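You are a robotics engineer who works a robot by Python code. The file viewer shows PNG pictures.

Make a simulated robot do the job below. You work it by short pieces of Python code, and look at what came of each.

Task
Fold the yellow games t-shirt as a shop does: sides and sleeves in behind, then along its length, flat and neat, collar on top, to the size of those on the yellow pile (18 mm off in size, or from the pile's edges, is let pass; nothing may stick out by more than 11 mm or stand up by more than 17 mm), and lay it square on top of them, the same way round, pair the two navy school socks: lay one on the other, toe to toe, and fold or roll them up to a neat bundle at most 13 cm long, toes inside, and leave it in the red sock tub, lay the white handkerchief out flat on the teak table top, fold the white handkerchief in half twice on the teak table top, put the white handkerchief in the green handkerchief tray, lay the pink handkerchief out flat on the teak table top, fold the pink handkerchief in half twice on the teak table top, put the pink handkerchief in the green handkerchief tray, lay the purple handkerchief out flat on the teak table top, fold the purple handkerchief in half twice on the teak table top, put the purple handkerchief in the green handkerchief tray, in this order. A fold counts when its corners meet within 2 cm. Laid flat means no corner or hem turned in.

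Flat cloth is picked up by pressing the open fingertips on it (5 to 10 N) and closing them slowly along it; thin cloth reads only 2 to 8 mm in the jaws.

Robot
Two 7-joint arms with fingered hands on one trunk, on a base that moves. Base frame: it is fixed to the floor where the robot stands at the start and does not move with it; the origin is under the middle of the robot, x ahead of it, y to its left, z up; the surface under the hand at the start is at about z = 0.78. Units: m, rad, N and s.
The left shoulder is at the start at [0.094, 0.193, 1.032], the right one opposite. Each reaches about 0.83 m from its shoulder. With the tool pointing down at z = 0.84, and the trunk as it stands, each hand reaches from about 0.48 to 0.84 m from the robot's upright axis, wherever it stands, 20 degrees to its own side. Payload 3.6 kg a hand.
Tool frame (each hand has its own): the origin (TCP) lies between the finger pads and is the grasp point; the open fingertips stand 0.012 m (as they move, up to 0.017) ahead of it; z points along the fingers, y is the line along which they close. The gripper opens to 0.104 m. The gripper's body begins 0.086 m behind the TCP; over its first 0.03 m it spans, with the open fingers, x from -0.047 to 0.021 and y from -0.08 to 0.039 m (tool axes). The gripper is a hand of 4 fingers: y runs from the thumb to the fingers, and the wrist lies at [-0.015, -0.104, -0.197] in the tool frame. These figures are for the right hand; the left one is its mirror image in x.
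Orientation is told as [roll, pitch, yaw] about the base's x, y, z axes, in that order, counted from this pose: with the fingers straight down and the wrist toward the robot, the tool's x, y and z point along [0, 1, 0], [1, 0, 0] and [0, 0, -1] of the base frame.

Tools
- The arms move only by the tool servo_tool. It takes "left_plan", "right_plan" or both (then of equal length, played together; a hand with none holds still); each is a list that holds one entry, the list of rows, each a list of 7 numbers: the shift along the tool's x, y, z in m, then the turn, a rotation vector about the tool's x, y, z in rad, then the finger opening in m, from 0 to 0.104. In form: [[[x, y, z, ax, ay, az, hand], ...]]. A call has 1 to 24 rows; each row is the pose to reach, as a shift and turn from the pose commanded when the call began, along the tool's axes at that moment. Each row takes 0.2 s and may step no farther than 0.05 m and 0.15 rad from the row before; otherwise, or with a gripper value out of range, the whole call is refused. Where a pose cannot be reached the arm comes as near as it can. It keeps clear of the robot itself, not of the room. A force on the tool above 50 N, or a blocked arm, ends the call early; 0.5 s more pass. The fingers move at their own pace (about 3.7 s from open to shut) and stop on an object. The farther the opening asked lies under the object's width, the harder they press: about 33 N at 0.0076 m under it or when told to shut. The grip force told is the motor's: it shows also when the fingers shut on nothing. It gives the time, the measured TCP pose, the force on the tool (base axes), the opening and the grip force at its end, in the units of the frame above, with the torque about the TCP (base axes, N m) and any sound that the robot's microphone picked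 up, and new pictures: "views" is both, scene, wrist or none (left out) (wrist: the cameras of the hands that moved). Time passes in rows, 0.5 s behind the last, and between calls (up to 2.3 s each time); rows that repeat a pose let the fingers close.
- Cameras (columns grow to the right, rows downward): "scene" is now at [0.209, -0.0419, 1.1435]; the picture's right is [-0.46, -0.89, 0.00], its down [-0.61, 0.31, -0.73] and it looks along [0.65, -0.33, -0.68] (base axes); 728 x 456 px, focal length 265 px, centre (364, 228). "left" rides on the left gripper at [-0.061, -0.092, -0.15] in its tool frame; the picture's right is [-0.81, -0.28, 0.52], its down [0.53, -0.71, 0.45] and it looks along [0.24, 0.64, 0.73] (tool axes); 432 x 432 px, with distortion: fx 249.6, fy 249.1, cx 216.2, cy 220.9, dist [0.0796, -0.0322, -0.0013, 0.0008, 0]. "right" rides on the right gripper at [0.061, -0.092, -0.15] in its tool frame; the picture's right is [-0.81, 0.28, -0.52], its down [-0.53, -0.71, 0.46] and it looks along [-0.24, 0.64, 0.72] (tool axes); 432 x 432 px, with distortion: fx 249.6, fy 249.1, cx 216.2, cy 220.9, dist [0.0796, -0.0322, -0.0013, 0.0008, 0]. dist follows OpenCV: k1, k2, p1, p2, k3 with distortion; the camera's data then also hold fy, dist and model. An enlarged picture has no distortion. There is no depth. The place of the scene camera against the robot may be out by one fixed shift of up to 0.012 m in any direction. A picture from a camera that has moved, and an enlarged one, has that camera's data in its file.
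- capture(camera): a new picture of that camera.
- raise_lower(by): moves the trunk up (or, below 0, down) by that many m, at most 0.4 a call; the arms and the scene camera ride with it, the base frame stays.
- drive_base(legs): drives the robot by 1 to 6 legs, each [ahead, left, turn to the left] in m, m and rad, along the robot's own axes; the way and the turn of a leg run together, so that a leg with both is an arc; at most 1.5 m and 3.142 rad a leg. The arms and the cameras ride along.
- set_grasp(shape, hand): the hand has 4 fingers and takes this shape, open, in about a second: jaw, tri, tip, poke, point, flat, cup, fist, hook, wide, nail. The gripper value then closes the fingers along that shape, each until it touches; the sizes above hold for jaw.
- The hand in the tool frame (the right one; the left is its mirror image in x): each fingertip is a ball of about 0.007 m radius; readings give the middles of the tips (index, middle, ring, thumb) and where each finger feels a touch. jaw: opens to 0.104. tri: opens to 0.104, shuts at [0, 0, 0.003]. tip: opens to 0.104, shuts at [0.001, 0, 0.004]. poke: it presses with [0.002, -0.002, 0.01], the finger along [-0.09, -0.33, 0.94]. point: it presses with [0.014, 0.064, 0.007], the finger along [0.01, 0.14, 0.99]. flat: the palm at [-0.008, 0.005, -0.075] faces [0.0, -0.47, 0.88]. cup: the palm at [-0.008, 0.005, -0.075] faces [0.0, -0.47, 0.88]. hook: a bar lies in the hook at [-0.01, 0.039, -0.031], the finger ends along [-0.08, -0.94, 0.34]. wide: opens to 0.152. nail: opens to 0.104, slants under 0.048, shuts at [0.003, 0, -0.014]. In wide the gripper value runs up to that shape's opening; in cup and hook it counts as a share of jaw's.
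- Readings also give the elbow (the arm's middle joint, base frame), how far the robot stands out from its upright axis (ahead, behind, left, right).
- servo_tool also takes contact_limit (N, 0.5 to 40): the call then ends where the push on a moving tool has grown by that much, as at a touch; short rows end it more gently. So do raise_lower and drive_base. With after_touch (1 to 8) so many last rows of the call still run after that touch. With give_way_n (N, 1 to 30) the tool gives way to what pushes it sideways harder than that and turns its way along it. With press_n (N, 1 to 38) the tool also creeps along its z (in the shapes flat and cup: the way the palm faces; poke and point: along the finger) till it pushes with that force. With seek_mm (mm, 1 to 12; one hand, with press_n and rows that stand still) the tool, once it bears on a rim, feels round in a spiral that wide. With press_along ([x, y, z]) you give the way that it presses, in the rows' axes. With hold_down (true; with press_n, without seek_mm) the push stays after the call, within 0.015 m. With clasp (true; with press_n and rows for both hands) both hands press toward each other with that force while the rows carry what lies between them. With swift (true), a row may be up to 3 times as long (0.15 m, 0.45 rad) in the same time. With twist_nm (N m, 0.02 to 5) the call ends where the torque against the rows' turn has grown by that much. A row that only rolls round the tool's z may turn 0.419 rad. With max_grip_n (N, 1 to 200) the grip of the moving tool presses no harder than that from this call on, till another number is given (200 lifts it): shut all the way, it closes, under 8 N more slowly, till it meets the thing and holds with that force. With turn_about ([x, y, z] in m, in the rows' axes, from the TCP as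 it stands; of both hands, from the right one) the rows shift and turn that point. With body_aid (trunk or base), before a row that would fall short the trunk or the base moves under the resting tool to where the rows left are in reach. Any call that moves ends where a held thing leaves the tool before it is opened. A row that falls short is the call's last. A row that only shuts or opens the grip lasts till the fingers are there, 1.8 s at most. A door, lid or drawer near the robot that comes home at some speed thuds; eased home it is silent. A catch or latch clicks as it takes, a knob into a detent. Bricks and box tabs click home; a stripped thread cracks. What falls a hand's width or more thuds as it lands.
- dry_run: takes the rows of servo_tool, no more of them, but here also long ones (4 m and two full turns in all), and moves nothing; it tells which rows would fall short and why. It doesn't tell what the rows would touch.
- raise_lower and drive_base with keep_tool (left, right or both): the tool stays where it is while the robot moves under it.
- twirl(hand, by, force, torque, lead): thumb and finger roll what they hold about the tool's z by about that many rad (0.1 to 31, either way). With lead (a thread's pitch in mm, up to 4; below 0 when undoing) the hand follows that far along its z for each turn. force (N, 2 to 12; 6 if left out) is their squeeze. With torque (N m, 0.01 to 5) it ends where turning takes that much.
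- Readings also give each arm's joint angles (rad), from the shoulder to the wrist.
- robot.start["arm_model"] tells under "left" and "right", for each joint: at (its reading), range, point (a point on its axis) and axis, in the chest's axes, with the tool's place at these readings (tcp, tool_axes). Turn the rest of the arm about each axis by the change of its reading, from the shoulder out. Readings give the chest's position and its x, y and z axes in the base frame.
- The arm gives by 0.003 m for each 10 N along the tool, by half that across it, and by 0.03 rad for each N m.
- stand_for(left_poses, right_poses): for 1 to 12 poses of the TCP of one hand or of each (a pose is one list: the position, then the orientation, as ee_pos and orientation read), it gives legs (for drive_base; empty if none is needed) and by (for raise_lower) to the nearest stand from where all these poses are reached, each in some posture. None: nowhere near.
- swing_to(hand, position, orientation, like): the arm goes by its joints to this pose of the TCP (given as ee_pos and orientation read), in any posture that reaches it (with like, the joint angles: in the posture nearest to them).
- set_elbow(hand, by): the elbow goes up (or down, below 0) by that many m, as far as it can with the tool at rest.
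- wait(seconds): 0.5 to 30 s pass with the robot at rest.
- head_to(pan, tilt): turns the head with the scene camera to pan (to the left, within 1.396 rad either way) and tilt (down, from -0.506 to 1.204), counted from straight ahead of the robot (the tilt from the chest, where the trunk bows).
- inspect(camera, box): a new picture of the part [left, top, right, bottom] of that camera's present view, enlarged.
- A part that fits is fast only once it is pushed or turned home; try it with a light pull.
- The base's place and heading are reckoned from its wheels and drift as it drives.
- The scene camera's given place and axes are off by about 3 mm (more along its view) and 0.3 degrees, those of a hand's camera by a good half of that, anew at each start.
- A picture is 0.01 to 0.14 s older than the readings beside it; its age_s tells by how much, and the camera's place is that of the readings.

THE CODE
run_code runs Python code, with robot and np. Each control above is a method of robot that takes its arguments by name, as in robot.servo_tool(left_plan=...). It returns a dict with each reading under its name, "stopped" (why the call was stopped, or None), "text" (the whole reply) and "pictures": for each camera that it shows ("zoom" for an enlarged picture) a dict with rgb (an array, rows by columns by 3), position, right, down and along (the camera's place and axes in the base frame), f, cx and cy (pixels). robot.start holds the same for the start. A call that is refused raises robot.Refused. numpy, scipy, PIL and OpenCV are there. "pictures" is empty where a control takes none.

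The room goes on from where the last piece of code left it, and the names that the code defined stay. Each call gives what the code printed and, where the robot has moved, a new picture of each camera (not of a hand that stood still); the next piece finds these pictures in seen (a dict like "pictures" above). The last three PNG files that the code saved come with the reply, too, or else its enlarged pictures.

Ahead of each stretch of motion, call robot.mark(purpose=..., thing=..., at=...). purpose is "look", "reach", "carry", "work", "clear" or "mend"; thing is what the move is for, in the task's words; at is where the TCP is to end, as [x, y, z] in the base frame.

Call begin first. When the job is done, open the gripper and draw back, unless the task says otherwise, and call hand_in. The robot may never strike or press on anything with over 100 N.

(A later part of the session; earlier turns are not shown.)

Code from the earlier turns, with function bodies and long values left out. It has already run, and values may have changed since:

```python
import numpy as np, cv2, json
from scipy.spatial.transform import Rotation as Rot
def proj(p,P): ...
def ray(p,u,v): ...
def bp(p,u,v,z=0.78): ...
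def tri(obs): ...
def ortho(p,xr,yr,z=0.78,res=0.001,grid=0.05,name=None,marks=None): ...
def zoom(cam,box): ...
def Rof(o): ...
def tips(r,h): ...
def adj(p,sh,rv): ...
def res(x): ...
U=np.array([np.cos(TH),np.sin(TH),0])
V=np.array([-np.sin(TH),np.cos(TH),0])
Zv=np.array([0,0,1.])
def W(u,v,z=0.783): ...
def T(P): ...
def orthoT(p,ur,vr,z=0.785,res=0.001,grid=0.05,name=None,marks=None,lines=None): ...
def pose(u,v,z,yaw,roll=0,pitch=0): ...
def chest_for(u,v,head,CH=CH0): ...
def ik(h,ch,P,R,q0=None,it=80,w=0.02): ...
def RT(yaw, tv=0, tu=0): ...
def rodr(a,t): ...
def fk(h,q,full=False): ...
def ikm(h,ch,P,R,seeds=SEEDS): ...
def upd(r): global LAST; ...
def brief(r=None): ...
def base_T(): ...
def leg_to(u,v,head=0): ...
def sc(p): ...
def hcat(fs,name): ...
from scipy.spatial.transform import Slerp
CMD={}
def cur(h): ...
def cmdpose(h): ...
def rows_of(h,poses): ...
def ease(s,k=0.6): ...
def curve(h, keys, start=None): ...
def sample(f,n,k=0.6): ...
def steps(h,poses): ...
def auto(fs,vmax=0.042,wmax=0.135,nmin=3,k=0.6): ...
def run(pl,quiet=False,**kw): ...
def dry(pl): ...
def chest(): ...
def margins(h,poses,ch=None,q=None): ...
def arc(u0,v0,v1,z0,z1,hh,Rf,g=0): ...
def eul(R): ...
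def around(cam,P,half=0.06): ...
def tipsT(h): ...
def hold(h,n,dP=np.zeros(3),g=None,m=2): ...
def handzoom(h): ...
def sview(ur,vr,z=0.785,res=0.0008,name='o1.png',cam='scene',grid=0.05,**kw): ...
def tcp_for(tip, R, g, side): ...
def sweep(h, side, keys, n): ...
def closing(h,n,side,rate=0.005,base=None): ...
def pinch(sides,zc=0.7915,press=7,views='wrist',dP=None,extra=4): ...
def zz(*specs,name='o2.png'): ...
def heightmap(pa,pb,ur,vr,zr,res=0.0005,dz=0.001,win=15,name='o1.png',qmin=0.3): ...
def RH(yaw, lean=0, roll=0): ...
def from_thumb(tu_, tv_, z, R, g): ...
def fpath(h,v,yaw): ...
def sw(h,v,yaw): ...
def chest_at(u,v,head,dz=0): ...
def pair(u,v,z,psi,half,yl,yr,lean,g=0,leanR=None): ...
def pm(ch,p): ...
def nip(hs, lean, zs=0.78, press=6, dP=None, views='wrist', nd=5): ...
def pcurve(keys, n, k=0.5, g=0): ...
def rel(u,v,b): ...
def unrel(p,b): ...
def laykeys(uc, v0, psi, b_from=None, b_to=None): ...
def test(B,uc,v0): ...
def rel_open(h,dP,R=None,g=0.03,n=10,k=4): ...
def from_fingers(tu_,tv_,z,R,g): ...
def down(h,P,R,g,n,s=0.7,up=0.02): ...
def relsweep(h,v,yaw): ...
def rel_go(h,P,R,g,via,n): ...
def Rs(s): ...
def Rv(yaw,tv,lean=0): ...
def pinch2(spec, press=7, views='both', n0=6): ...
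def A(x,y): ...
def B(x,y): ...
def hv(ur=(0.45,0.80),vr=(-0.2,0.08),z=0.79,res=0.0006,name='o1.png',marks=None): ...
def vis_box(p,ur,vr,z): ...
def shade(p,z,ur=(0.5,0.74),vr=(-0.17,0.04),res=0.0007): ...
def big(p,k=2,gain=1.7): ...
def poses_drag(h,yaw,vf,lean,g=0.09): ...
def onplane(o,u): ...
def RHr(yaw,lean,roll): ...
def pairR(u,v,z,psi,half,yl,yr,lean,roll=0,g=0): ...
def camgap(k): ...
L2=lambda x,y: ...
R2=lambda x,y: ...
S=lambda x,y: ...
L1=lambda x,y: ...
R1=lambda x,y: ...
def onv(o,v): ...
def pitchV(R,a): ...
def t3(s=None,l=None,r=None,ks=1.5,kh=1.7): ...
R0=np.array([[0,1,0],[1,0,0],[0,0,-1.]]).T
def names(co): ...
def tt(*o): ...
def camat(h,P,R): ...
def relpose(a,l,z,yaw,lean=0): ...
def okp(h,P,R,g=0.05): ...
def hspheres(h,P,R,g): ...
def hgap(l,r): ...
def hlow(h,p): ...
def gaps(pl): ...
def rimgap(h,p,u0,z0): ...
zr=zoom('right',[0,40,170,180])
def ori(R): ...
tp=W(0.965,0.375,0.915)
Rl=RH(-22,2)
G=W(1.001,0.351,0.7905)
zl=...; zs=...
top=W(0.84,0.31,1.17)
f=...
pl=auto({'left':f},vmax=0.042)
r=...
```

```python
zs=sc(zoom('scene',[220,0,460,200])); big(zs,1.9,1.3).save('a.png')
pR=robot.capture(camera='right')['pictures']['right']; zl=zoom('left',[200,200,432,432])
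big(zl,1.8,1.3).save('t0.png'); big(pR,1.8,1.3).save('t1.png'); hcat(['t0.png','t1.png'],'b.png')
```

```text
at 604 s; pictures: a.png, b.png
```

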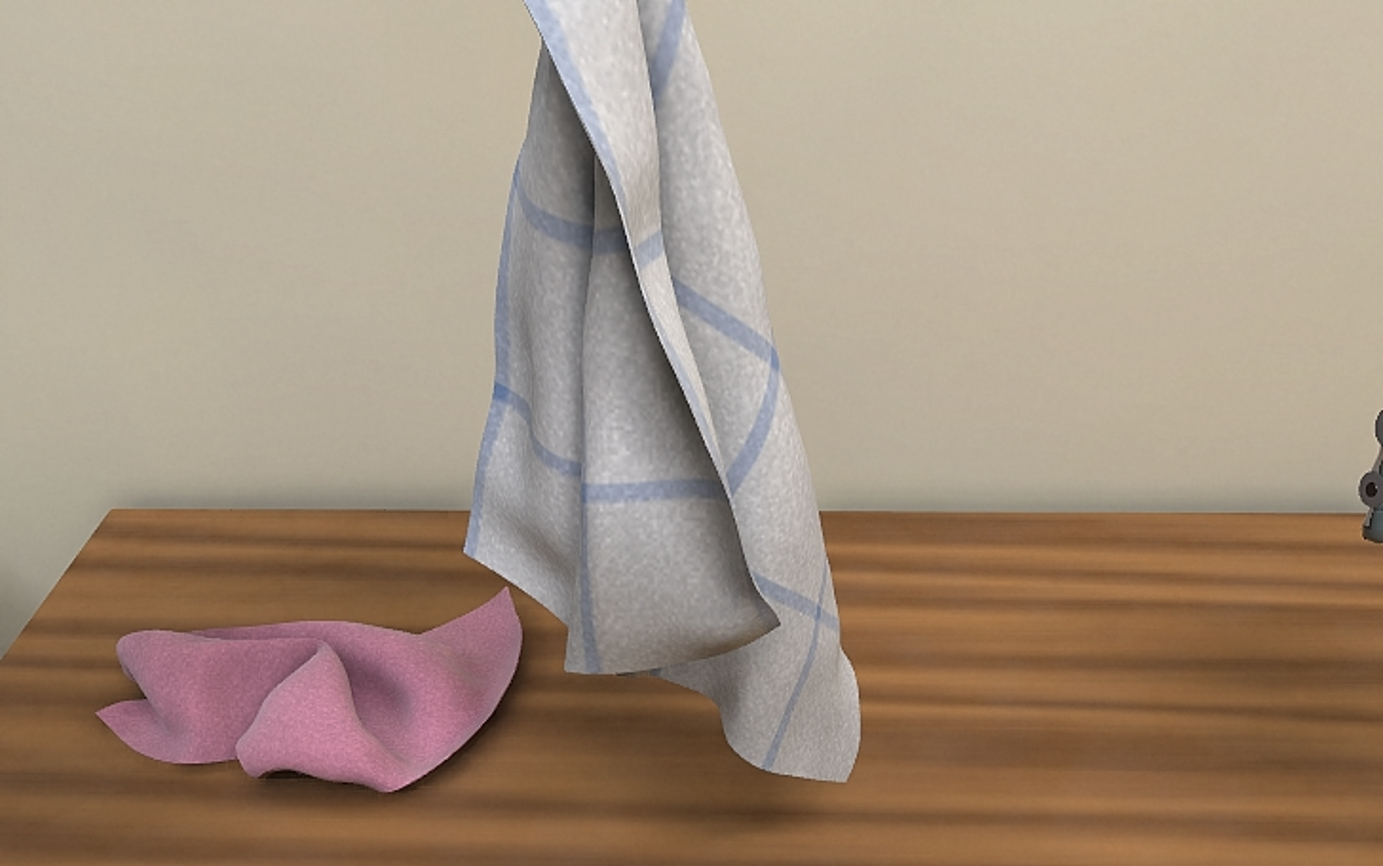

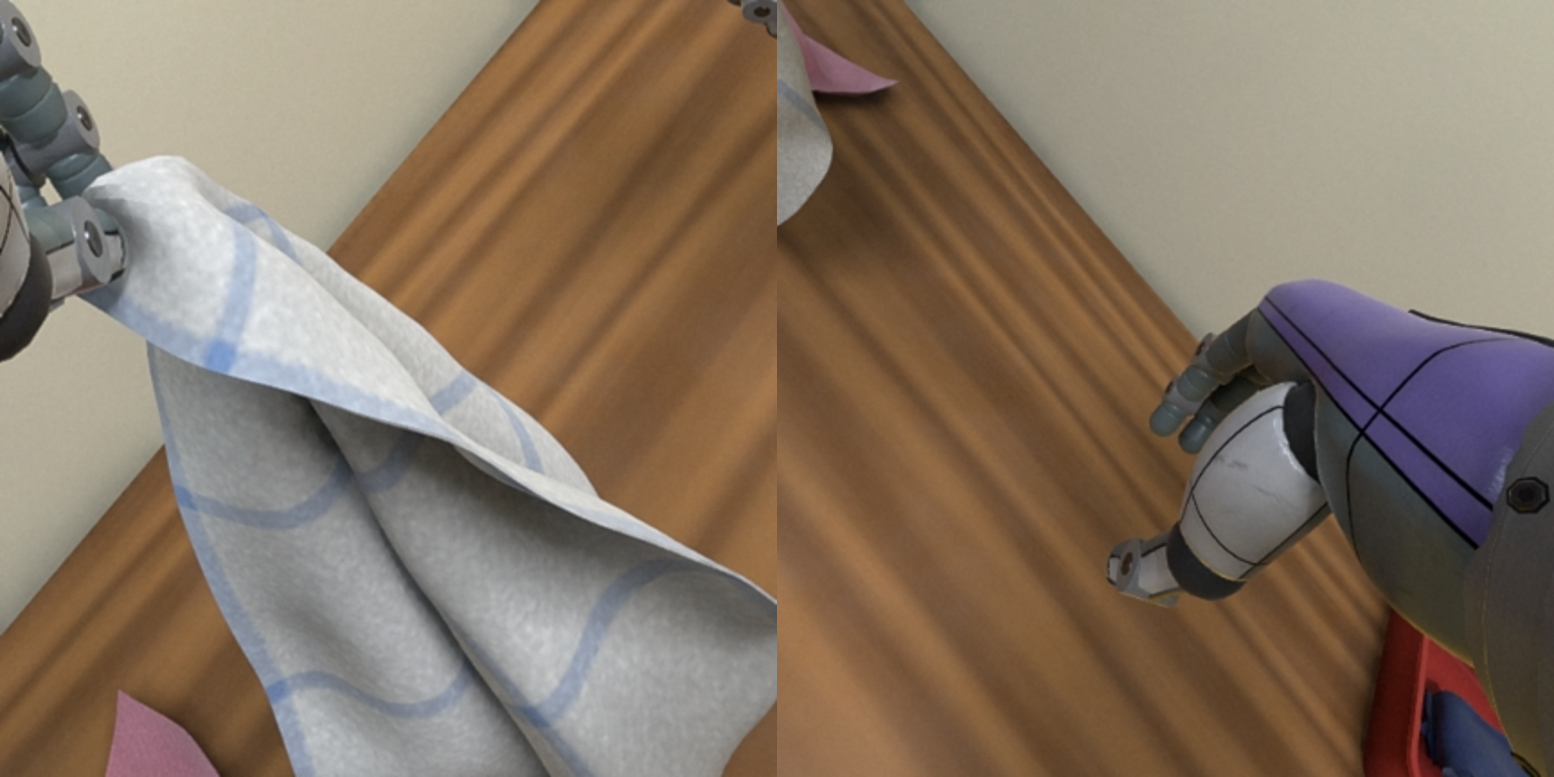

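```python
p2=tt((zs,637/1.9,255/1.9),(zl,445/1.8,437/1.8)); p3=tt((zs,727/1.9,490/1.9),(zl,690/1.8,560/1.8))
a2=tt((zs,518/1.9,190/1.9),(zl,178/1.8,492/1.8)); a3=tt((zs,495/1.9,388/1.9),(zl,268/1.8,692/1.8)); c3=tt((zs,587/1.9,492/1.9),(zl,535/1.8,715/1.8))
print(p2,p3,a2,a3,c3,np.linalg.norm(p2[0]-p3[0]),np.linalg.norm(a2[0]-a3[0]))
def onsphere(p,x,y,C,rad):
    d=ray(p,x,y); o=p['position']-C; b=d@o; disc=b*b-(o@o-rad*rad); return [np.round(T(p['position']+t*d),3) for t in (-b-np.sqrt(max(disc,0)),-b+np.sqrt(max(disc,0)))],disc
print(onsphere(zs,779/1.9,625/1.9,W(*p3[0]),0.07))
for R_ in (RH(-45,0,70),RH(-35,0,60),RH(-60,0,70),RH(-20,0,60),RH(-45,0,45)):
    P_=W(0.79,0.23,0.94); print(okp('right',P_,R_),margins('right',[(P_,R_,0)]))
```

```text
(array([0.8085, 0.2812, 1.0853]), np.float64(0.0007)) (array([0.7874, 0.2592, 1.0265]), np.float64(0.0007)) (array([0.8625, 0.325 , 1.0838]), np.float64(0.0021)) (array([0.8514, 0.3433, 1.0286]), np.float64(0.0034)) (array([0.8019, 0.306 , 1.0182]), np.float64(0.0012)) 0.066231789950144 0.05920422282236306
([array([0.719, 0.243, 1.024]), array([0.811, 0.243, 0.962])], np.float64(0.0030377760685358635))
True [0.24]
True [0.24]
True [0.32]
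True [0.3]
True [0.19]
at 605 s; pictures: scene
```

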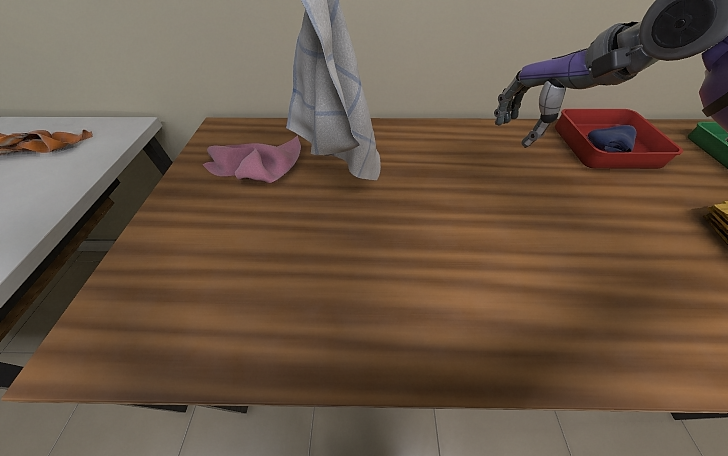

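```python
Rr=RH(-10,0,72); pre=W(0.79,0.165,0.985)
pl=auto({'right':curve('right',[(1,pre,Rr,0.042)])},wmax=0.14,k=0.5); print(len(pl['right']),margins('right',pl['right'])); r=dry(pl)
if r['text'].startswith('every'):
    robot.mark(purpose='reach',thing='white handkerchief',at=list(map(float,W(0.80,0.26,0.975))))
    r=run(pl,views='both')
    zs=sc(zoom('scene',[250,0,490,200])); big(zs,1.9,1.3).save('a.png')
    pR=robot.capture(camera='right')['pictures']['right']; zl=zoom('left',[200,200,432,432])
    big(zl,1.8,1.3).save('t0.png'); big(pR,1.8,1.3).save('t1.png'); hcat(['t0.png','t1.png'],'b.png')
```

```text
13 [0.85, 0.83, 0.8, 0.77, 0.73, 0.68, 0.63, 0.58, 0.53, 0.48, 0.44, 0.41, 0.38]
every row is in reach
right fingertips at the last pose, as now bent (base frame): [[0.836, -0.062, 0.99], [0.834, -0.067, 0.974], [0.832, -0.074, 0.959], [0.776, -0.036, 0.984]]
t 608.0 stopped None
  left T [0.8413 0.3086 1.1687] ori [  0.1 -27.3 -32.2] F [0.3, -0.2, 0.0] open 0.0023 grip 33.4 q [2.36, 0.812, -1.239, 1.826, 1.285, -1.028, 0.59]
  right T [0.7897 0.1655 0.985 ] ori [ 72.   -0.2 -10.1] F [-0.5, -0.3, -0.6] open 0.042 grip 0.1 q [1.33, 1.052, -0.873, 2.133, 0.813, -0.45, 1.81]
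  > right joints allow a turn about the tool's z of: [2.793, -6.283]
  err right [-0.0003  0.0005  0.    ] 0.004
at 608 s; pictures: scene, right, a.png, b.png
```

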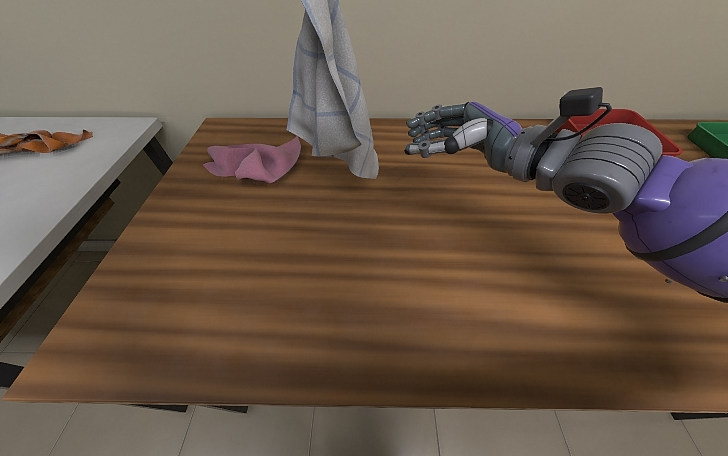

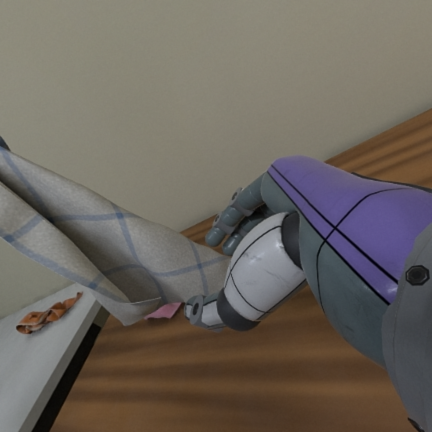

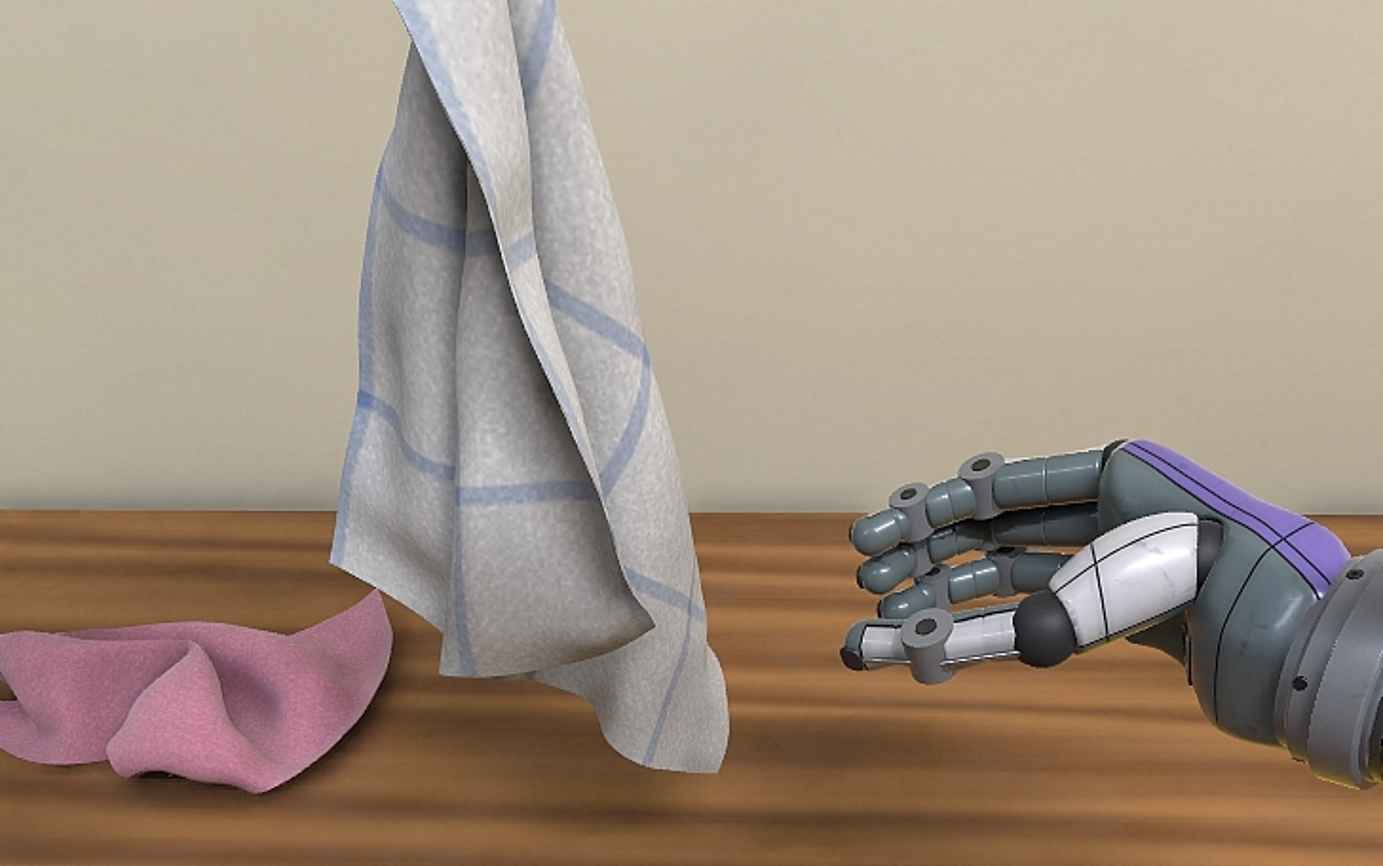

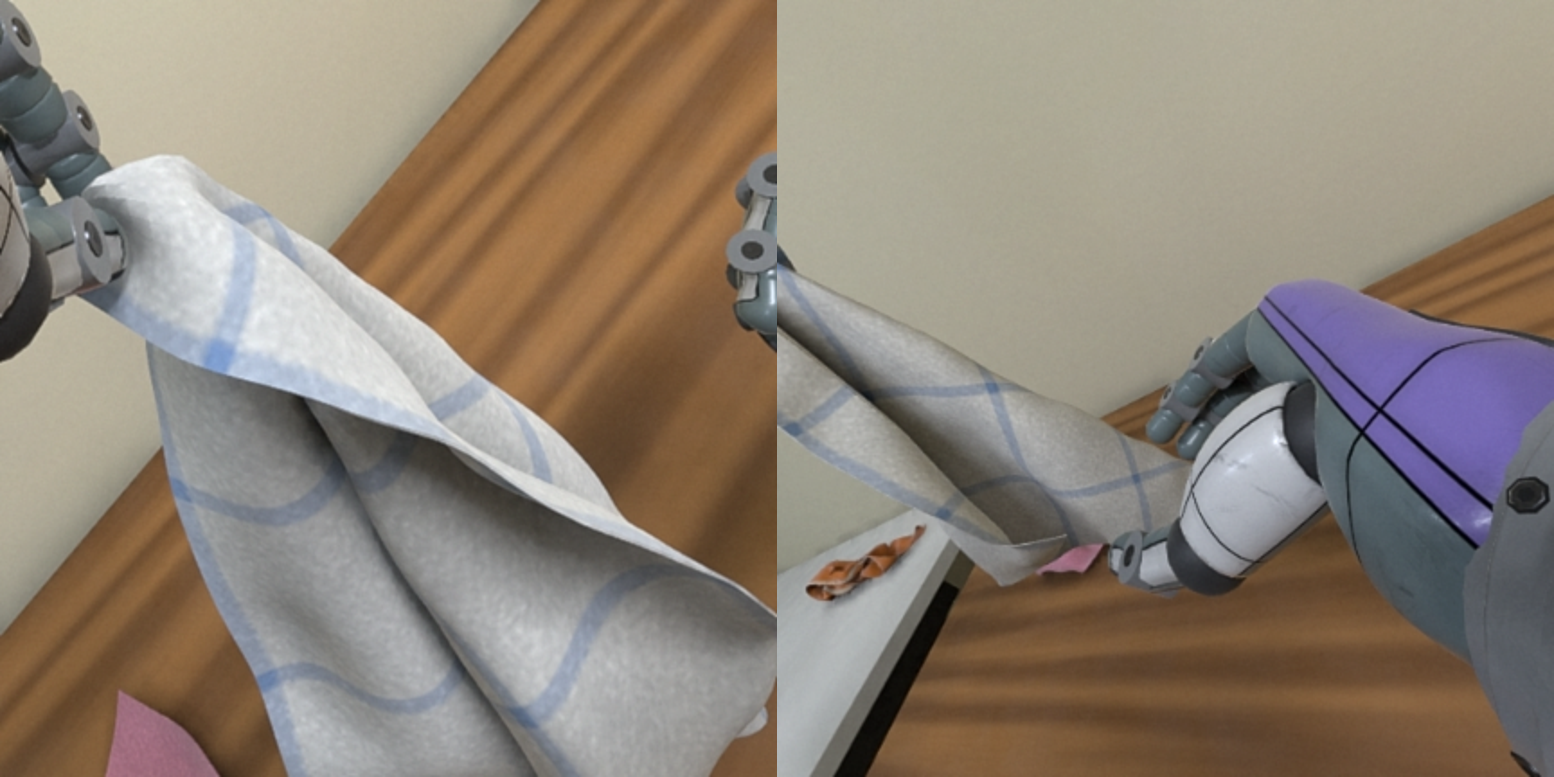

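```python
zr=zoom('right',[70,200,230,360]); big(zr,2,1.5).save('b.png')
print('corner',tt((zs,654/1.9,626/1.9),(pR,(1066-777)/1.8,536/1.8)))
print('edge kink',tt((zs,625/1.9,568/1.9),(pR,(1006-777)/1.8,545/1.8)))
print('p3',tt((zs,602/1.9,490/1.9),(pR,(943-777)/1.8,513/1.8)))
print('fold bottom',tt((zs,442/1.9,675/1.9),(pR,(1003-777)/1.8,584/1.8)))
print('behind1',tt((zs,647/1.9,358/1.9),(pR,(992-777)/1.8,385/1.8)))
print('behind2',tt((zs,695/1.9,605/1.9),(pR,(1135-777)/1.8,478/1.8)))
```

```text
corner (array([0.7976, 0.2413, 0.9705]), np.float64(0.001))
edge kink (array([0.7833, 0.25  , 0.9979]), np.float64(0.0047))
p3 (array([0.783 , 0.2569, 1.0269]), np.float64(0.0027))
fold bottom (array([0.7984, 0.32  , 0.95  ]), np.float64(0.0008))
behind1 (array([0.8444, 0.2428, 1.0424]), np.float64(0.0002))
behind2 (array([0.8444, 0.2251, 0.9486]), np.float64(0.0007))
at 608 s; pictures: b.png
```

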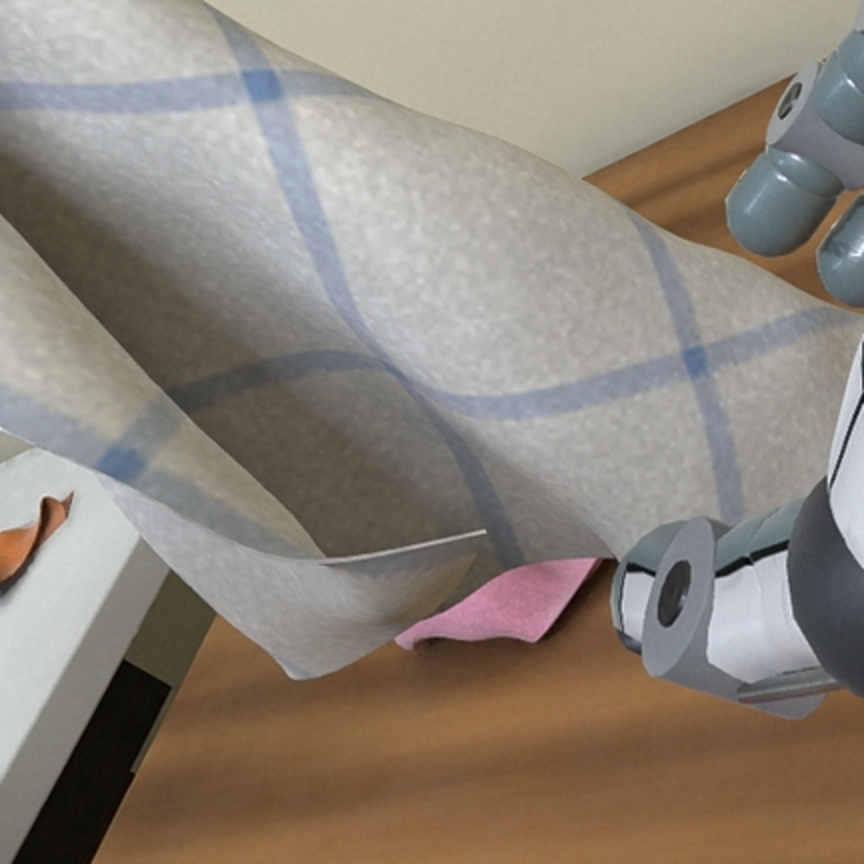

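```python
Rr=RH(-8,0,72); G=W(0.794,0.258,0.982)
rows=sample(curve('right',[(0.55,G-Rr[:,2]*0.042,Rr,0.034),(1,G,Rr,0.032)]),7)
rows+=[(G,Rr,0.0)]*6
robot.mark(purpose='reach',thing='white handkerchief',at=list(map(float,G)))
r=run({'right':rows},views='both')
zs=sc(zoom('scene',[250,0,490,200])); big(zs,1.9,1.3).save('a.png')
zr=zoom('right',[110,170,290,350]); big(zr,2,1.5).save('b.png')
```

```text
t 612.4 stopped None
  left T [0.8412 0.3085 1.1687] ori [  0.2 -27.3 -32.2] F [-0.1, -0.3, -0.9] open 0.0023 grip 33.1 q [2.36, 0.812, -1.239, 1.826, 1.283, -1.028, 0.59]
  right T [0.7939 0.2582 0.9822] ori [72.   0.1 -8. ] F [-0.4, 0.1, 0.2] open 0.0 grip 33.0 q [1.36, 0.744, -0.899, 2.096, 0.611, -0.658, 1.881]
  > right joints allow a turn about the tool's z of: [2.094, -6.283]
  err right [-0.0001  0.0002  0.0002] 0.002
at 613 s; pictures: scene, right, a.png, b.png
```

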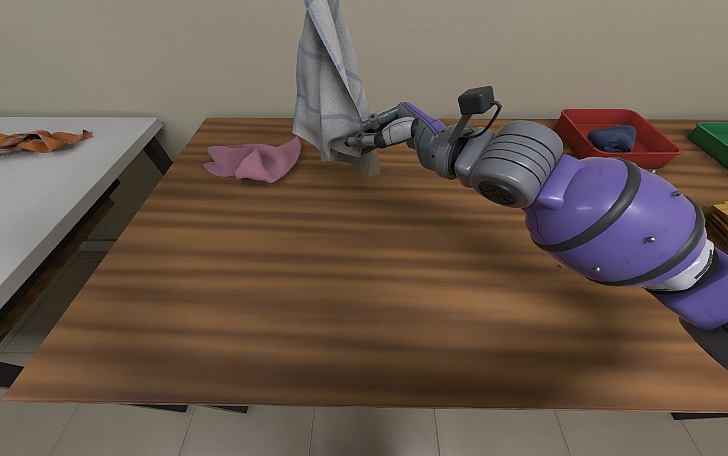

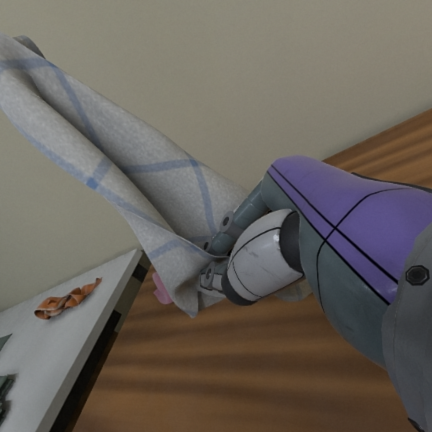

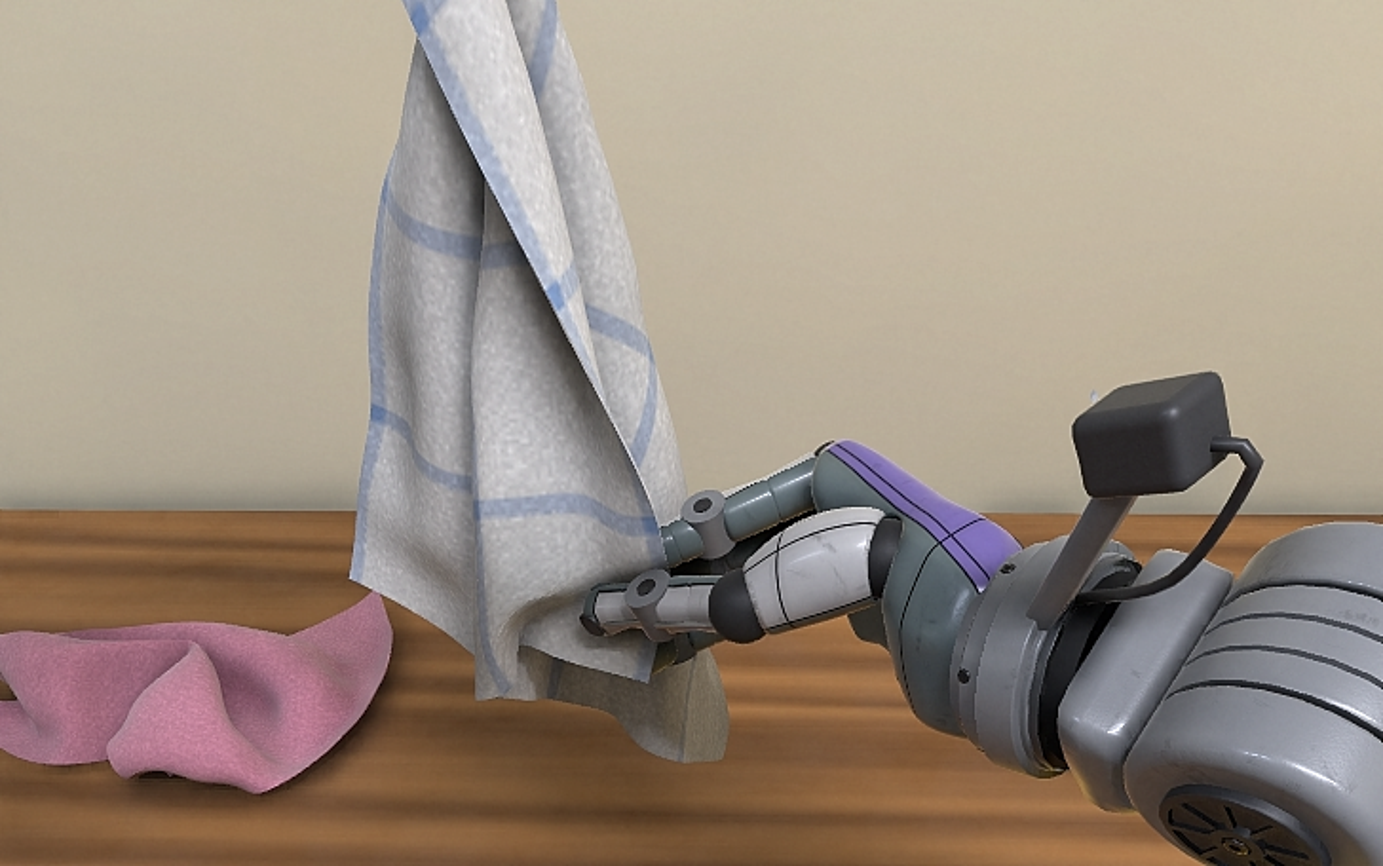

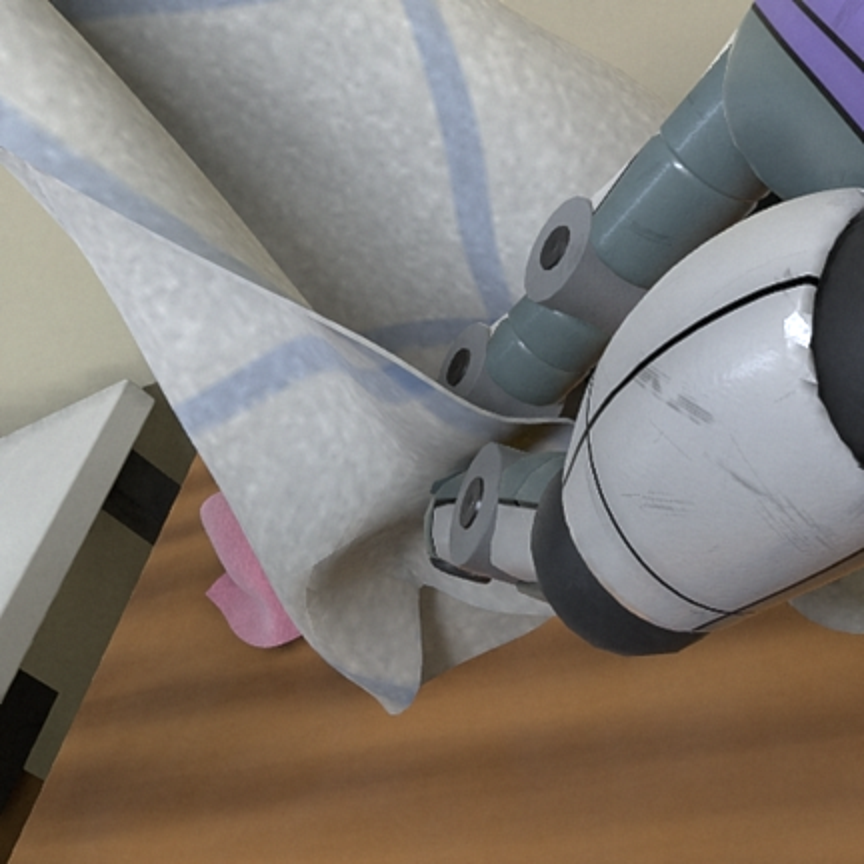

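```python
def spread(Lend,Rend,RLe,RRe,n,dmid=None,k=0.5):
    (L0,RL_),(Rr0,RR_)=cur('left'),cur('right')
    m0,m1=(L0+Rr0)/2,(Lend+Rend)/2; d0,d1=L0-Rr0,Lend-Rend; l0,l1=np.linalg.norm(d0),np.linalg.norm(d1)
    rv=np.cross(d0/l0,d1/l1); ang=np.arctan2(np.linalg.norm(rv),d0@d1/l0/l1); rv=rv/np.linalg.norm(rv)*ang
    sL=Slerp([0,1],Rot.from_matrix([RL_,RLe])); sR=Slerp([0,1],Rot.from_matrix([RR_,RRe])); pl={'left':[],'right':[]}
    for i in range(n):
        s=ease((i+1)/n,k); l=l0+(l1-l0)*s-(dmid or 0)*np.sin(np.pi*s); d=Rot.from_rotvec(rv*s).apply(d0/l0)*l; m=m0+(m1-m0)*s
        pl['left'].append((m+d/2,sL(s).as_matrix(),0.0)); pl['right'].append((m-d/2,sR(s).as_matrix(),0.0))
    return pl
pl=spread(W(0.985,0.315,1.075),W(0.985,0.119,1.075),RH(5,22),RH(18,28),14,dmid=0.012)
print(gaps(pl),steps('right',pl['right']),margins('left',pl['left']),margins('right',pl['right'])); r=dry(pl)
if r['text'].startswith('every') and min(gaps(pl))>0.025:
    robot.mark(purpose='work',thing='white handkerchief',at=list(map(float,pl['right'][-1][0])))
    r=run(pl,views='both')
    zs=sc(zoom('scene',[250,0,520,170])); big(zs,1.9,1.3).save('a.png')
```

```text
[0.164, 0.162, 0.159, 0.156, 0.153, 0.151, 0.147, 0.133, 0.12, 0.108, 0.096, 0.087, 0.078, 0.072] (np.float64(0.02334686693951092), np.float64(0.11864031314835496)) [0.7, 0.72, 0.74, 0.76, 0.75, 0.73, 0.72, 0.7, 0.69, 0.68, 0.67, 0.67, 0.66, 0.66] [0.44, 0.46, 0.5, 0.54, 0.59, 0.65, 0.72, 0.79, 0.85, 0.92, 0.98, 1.01, 0.98, 0.96]
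every row is in reach
left fingertips at the last pose, as now bent (base frame): [[1.044, 0.03, 1.076], [1.041, 0.046, 1.076], [1.042, 0.065, 1.076], [1.031, 0.037, 1.074]]
right fingertips at the last pose, as now bent (base frame): [[0.985, -0.143, 1.073], [0.986, -0.16, 1.073], [0.982, -0.178, 1.075], [0.977, -0.152, 1.071]]
t 616.0 stopped None
  left T [0.9857 0.314  1.0758] ori [ -0.3 -22.1   5.2] F [-0.8, -2.4, 0.5] open 0.0022 grip 32.7 q [2.288, 0.393, -1.447, 1.295, 0.777, -1.23, 1.082]
  right T [0.9858 0.1196 1.0746] ori [  0.1 -28.1  18.1] F [-0.4, 1.7, -0.7] open 0.0 grip 32.5 q [2.147, 0.63, -1.281, 1.381, 1.0, -0.836, 0.559]
  > left joints allow a turn about the tool's z of: [1.396, -1.047]
  > right joints allow a turn about the tool's z of: [1.92, -1.047]
  err left [ 0.0007 -0.001   0.0008] 0.005
  err right [ 0.0008  0.0006 -0.0004] 0.004
at 616 s; pictures: scene, right, left, a.png
```

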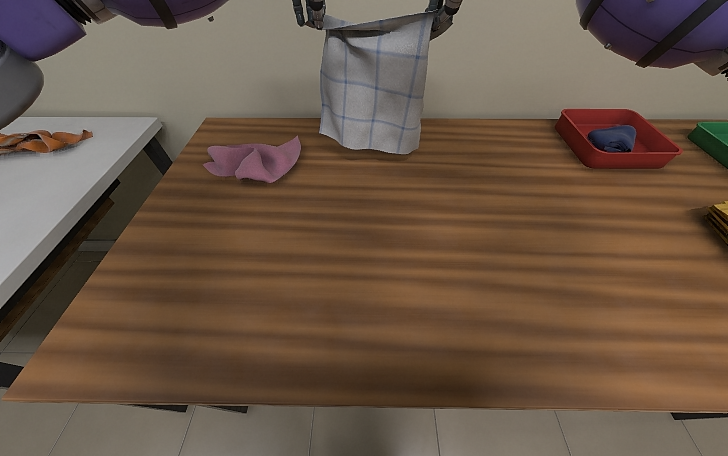

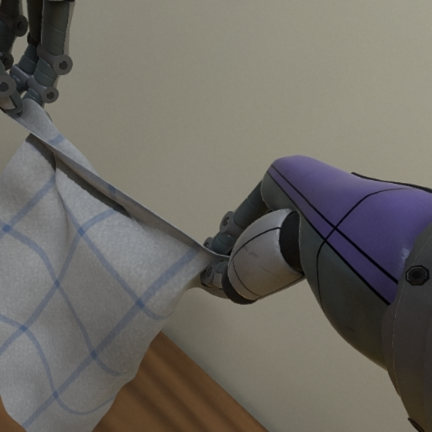

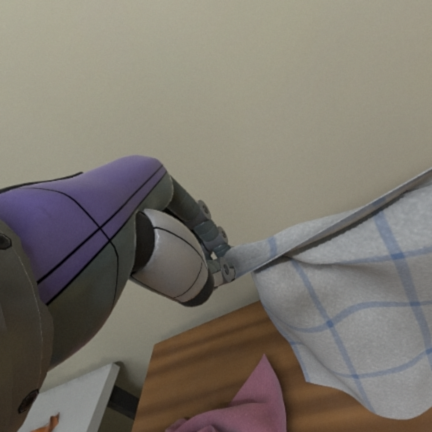

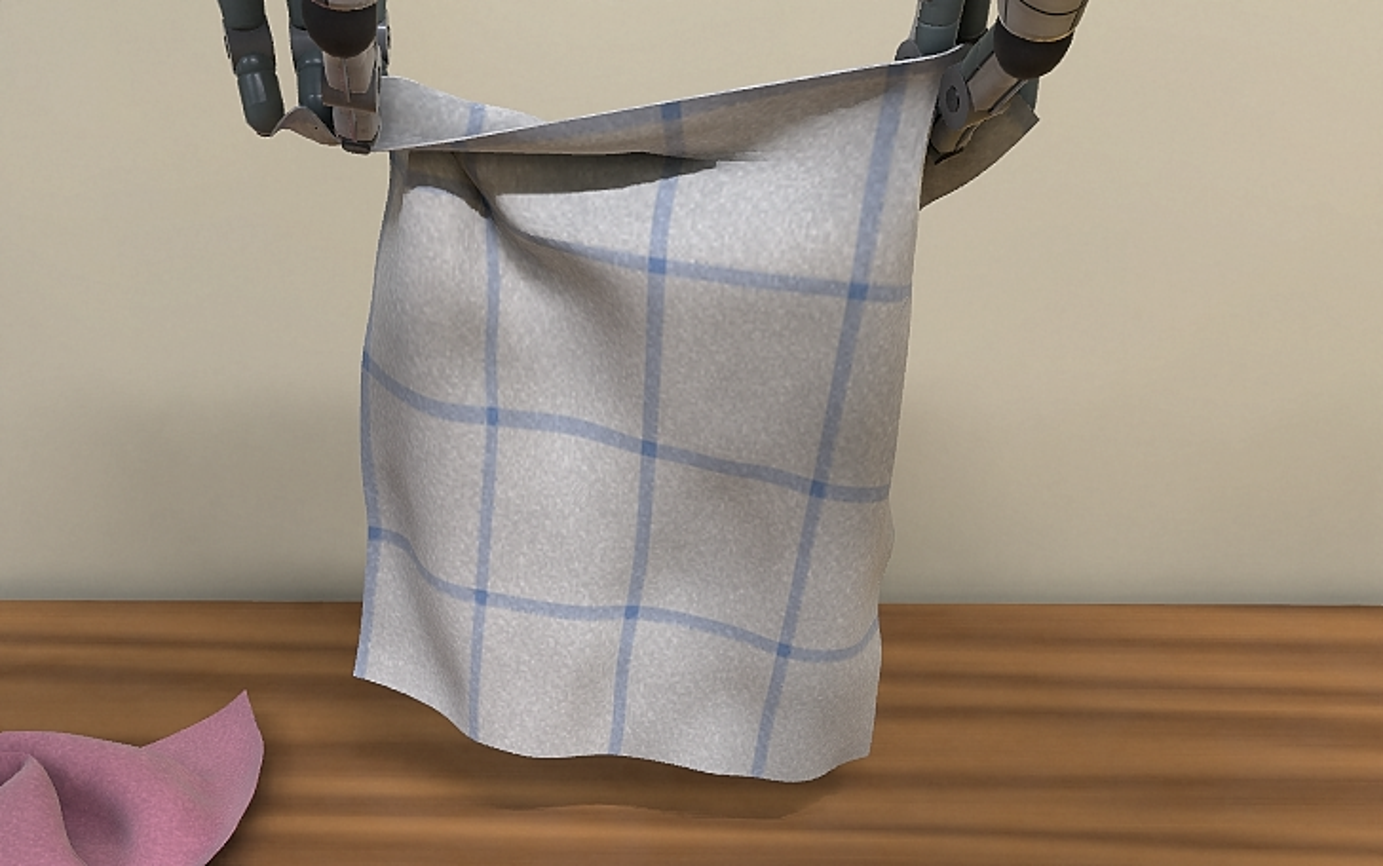

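```python
def pr(u,v,z,half,yl,yr,ll,lr,dzl=0,g=0.0): return {'left':(W(u,v+half,z+dzl),RH(yl,ll),g),'right':(W(u,v-half,z),RH(yr,lr),g)}
pl=pcurve([(0.25,pr(0.98,0.217,1.025,0.0955,0,4,20,30,-0.006)),(0.5,pr(0.925,0.217,0.965,0.0955,0,3,16,34,-0.006)),(1,pr(0.80,0.217,0.855,0.0955,0,3,8,42,-0.004))],14,0.4)
print(gaps(pl),margins('left',pl['left']),margins('right',pl['right'])); r=dry(pl)
if r['text'].startswith('every') and min(gaps(pl))>0.02:
    robot.mark(purpose='work',thing='white handkerchief',at=list(map(float,W(0.745,0.12,0.80))))
    r=run(pl,views='both')
    zs=sc(zoom('scene',[250,110,520,280])); big(zs,1.9,1.3).save('a.png')
```

```text
[0.066, 0.059, 0.051, 0.041, 0.042, 0.045, 0.049, 0.054, 0.06, 0.065, 0.071, 0.076, 0.08, 0.084] [0.73, 0.74, 0.75, 0.77, 0.75, 0.71, 0.67, 0.64, 0.62, 0.6, 0.58, 0.56, 0.51, 0.48] [0.91, 0.97, 0.98, 0.93, 0.91, 0.79, 0.67, 0.58, 0.51, 0.45, 0.39, 0.36, 0.33, 0.31]
every row is in reach
left fingertips at the last pose, as now bent (base frame): [[0.864, 0.077, 0.848], [0.862, 0.094, 0.85], [0.865, 0.113, 0.85], [0.852, 0.085, 0.85]]
right fingertips at the last pose, as now bent (base frame): [[0.808, -0.093, 0.854], [0.805, -0.11, 0.855], [0.796, -0.126, 0.856], [0.8, -0.099, 0.852]]
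t 620.6 stopped None
  left T [0.7992 0.3129 0.8507] ori [ 0.  -8.2  0.1] F [-0.3, -0.6, 0.3] open 0.0022 grip 33.3 q [1.943, 0.681, -1.597, 2.039, 0.585, -1.389, 1.478]
  right T [0.7986 0.1208 0.8555] ori [ -0.6 -41.9   3.6] F [-0.5, -0.3, -0.3] open 0.0 grip 33.1 q [1.471, 0.881, -1.47, 2.213, -0.407, -1.262, 1.587]
  > left joints allow a turn about the tool's z of: [3.84, -1.745]
  > right joints allow a turn about the tool's z of: [1.396, -1.571]
  err left [-0.0008  0.0004 -0.0003] 0.004
  err right [-0.0014 -0.0007  0.0005] 0.009
at 621 s; pictures: scene, right, left, a.png
```

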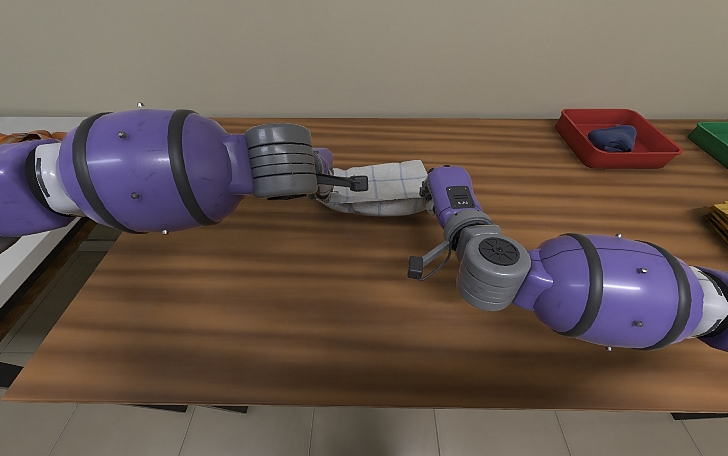

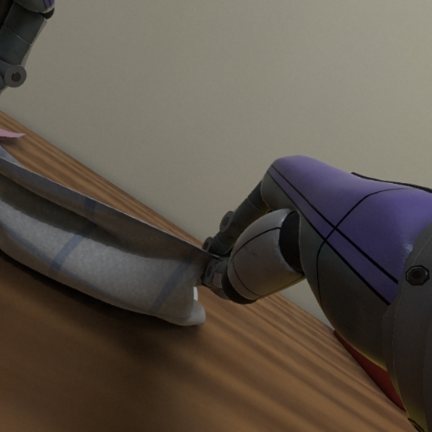

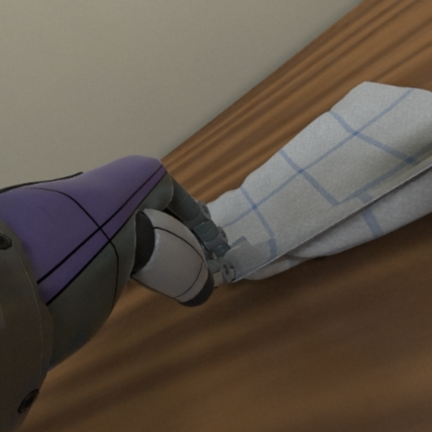

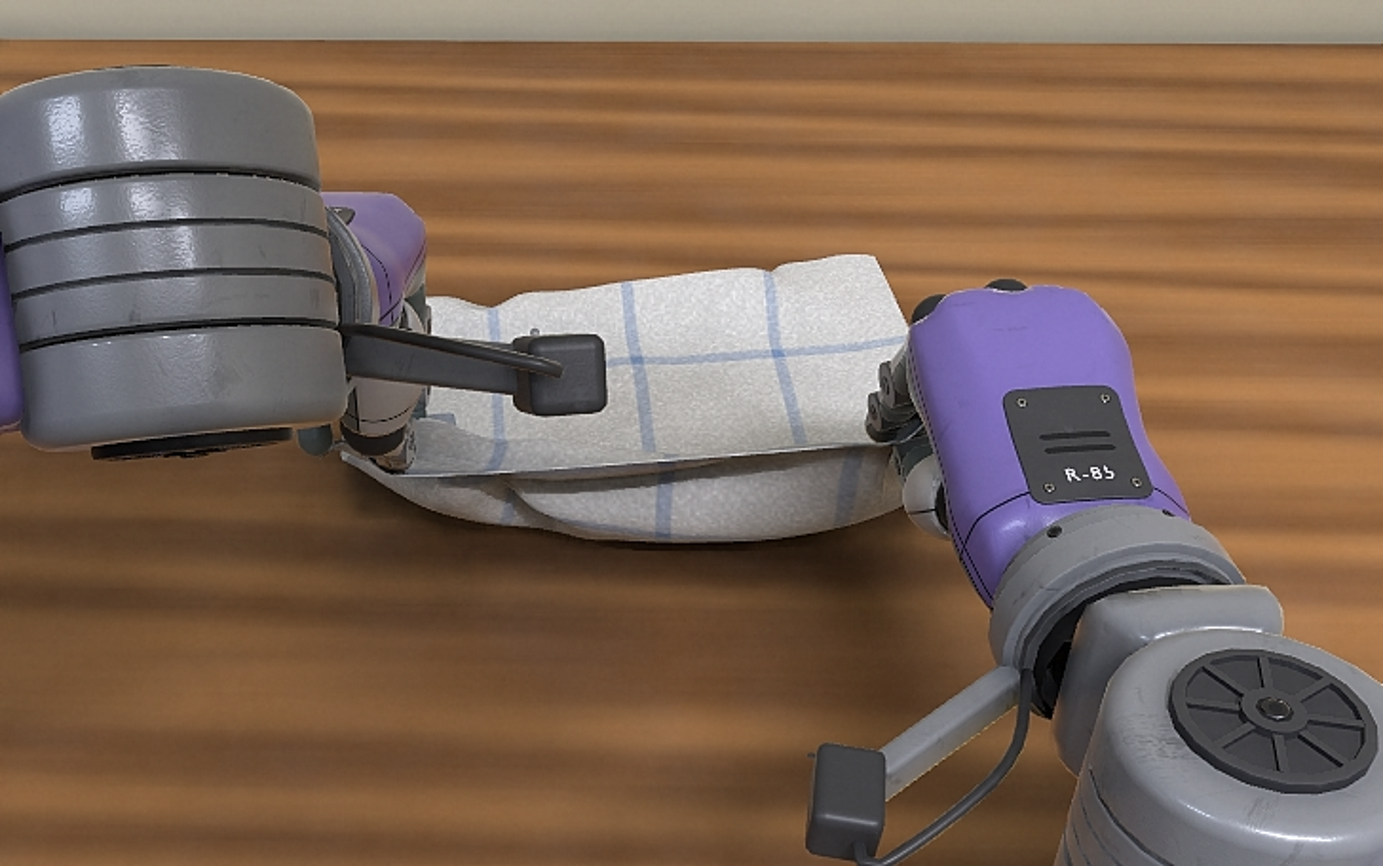

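```python
pl=pcurve([(0.6,pr(0.762,0.217,0.818,0.096,5,6,4,44,-0.003)),(1,pr(0.742,0.217,0.7985,0.0965,10,8,2,45,-0.004))],7,0.5)
print(gaps(pl),margins('left',pl['left']),margins('right',pl['right'])); r=dry(pl)
if r['text'].startswith('every') and min(gaps(pl))>0.02:
    r=run(pl,views='both')
    zs=sc(zoom('scene',[250,110,520,280])); big(zs,1.9,1.3).save('a.png')
    pL=robot.capture(camera='left')['pictures']['left']; pR=robot.capture(camera='right')['pictures']['right']
    big(pL,1.8,1.4).save('t0.png'); big(pR,1.8,1.4).save('t1.png'); hcat(['t0.png','t1.png'],'b.png')
```

```text
[0.087, 0.092, 0.097, 0.103, 0.102, 0.101, 0.101] [0.46, 0.45, 0.43, 0.42, 0.41, 0.41, 0.4] [0.29, 0.29, 0.29, 0.29, 0.29, 0.29, 0.3]
every row is in reach
left fingertips at the last pose, as now bent (base frame): [[0.81, 0.095, 0.791], [0.806, 0.111, 0.793], [0.806, 0.13, 0.794], [0.797, 0.101, 0.794]]
right fingertips at the last pose, as now bent (base frame): [[0.753, -0.077, 0.797], [0.75, -0.094, 0.798], [0.744, -0.111, 0.799], [0.746, -0.084, 0.795]]
t 622.6 stopped None
  left T [0.7424 0.314  0.7952] ori [ 0.2 -1.8 10. ] F [0.0, -0.6, 0.4] open 0.0022 grip 33.1 q [1.829, 0.637, -1.637, 2.105, 0.56, -1.573, 1.702]
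  right T [0.743  0.1209 0.7984] ori [  0.4 -44.9   7.4] F [-0.8, -0.1, -0.1] open 0.0 grip 32.2 q [1.293, 0.941, -1.587, 2.213, -0.763, -1.213, 1.768]
  > left joints allow a turn about the tool's z of: [1.222, -1.396]
  > right joints allow a turn about the tool's z of: [1.745, -1.745]
  err left [0.0004 0.0005 0.0007] 0.005
  err right [ 0.001   0.0004 -0.0001] 0.007
at 623 s; pictures: scene, right, left, a.png, b.png
```

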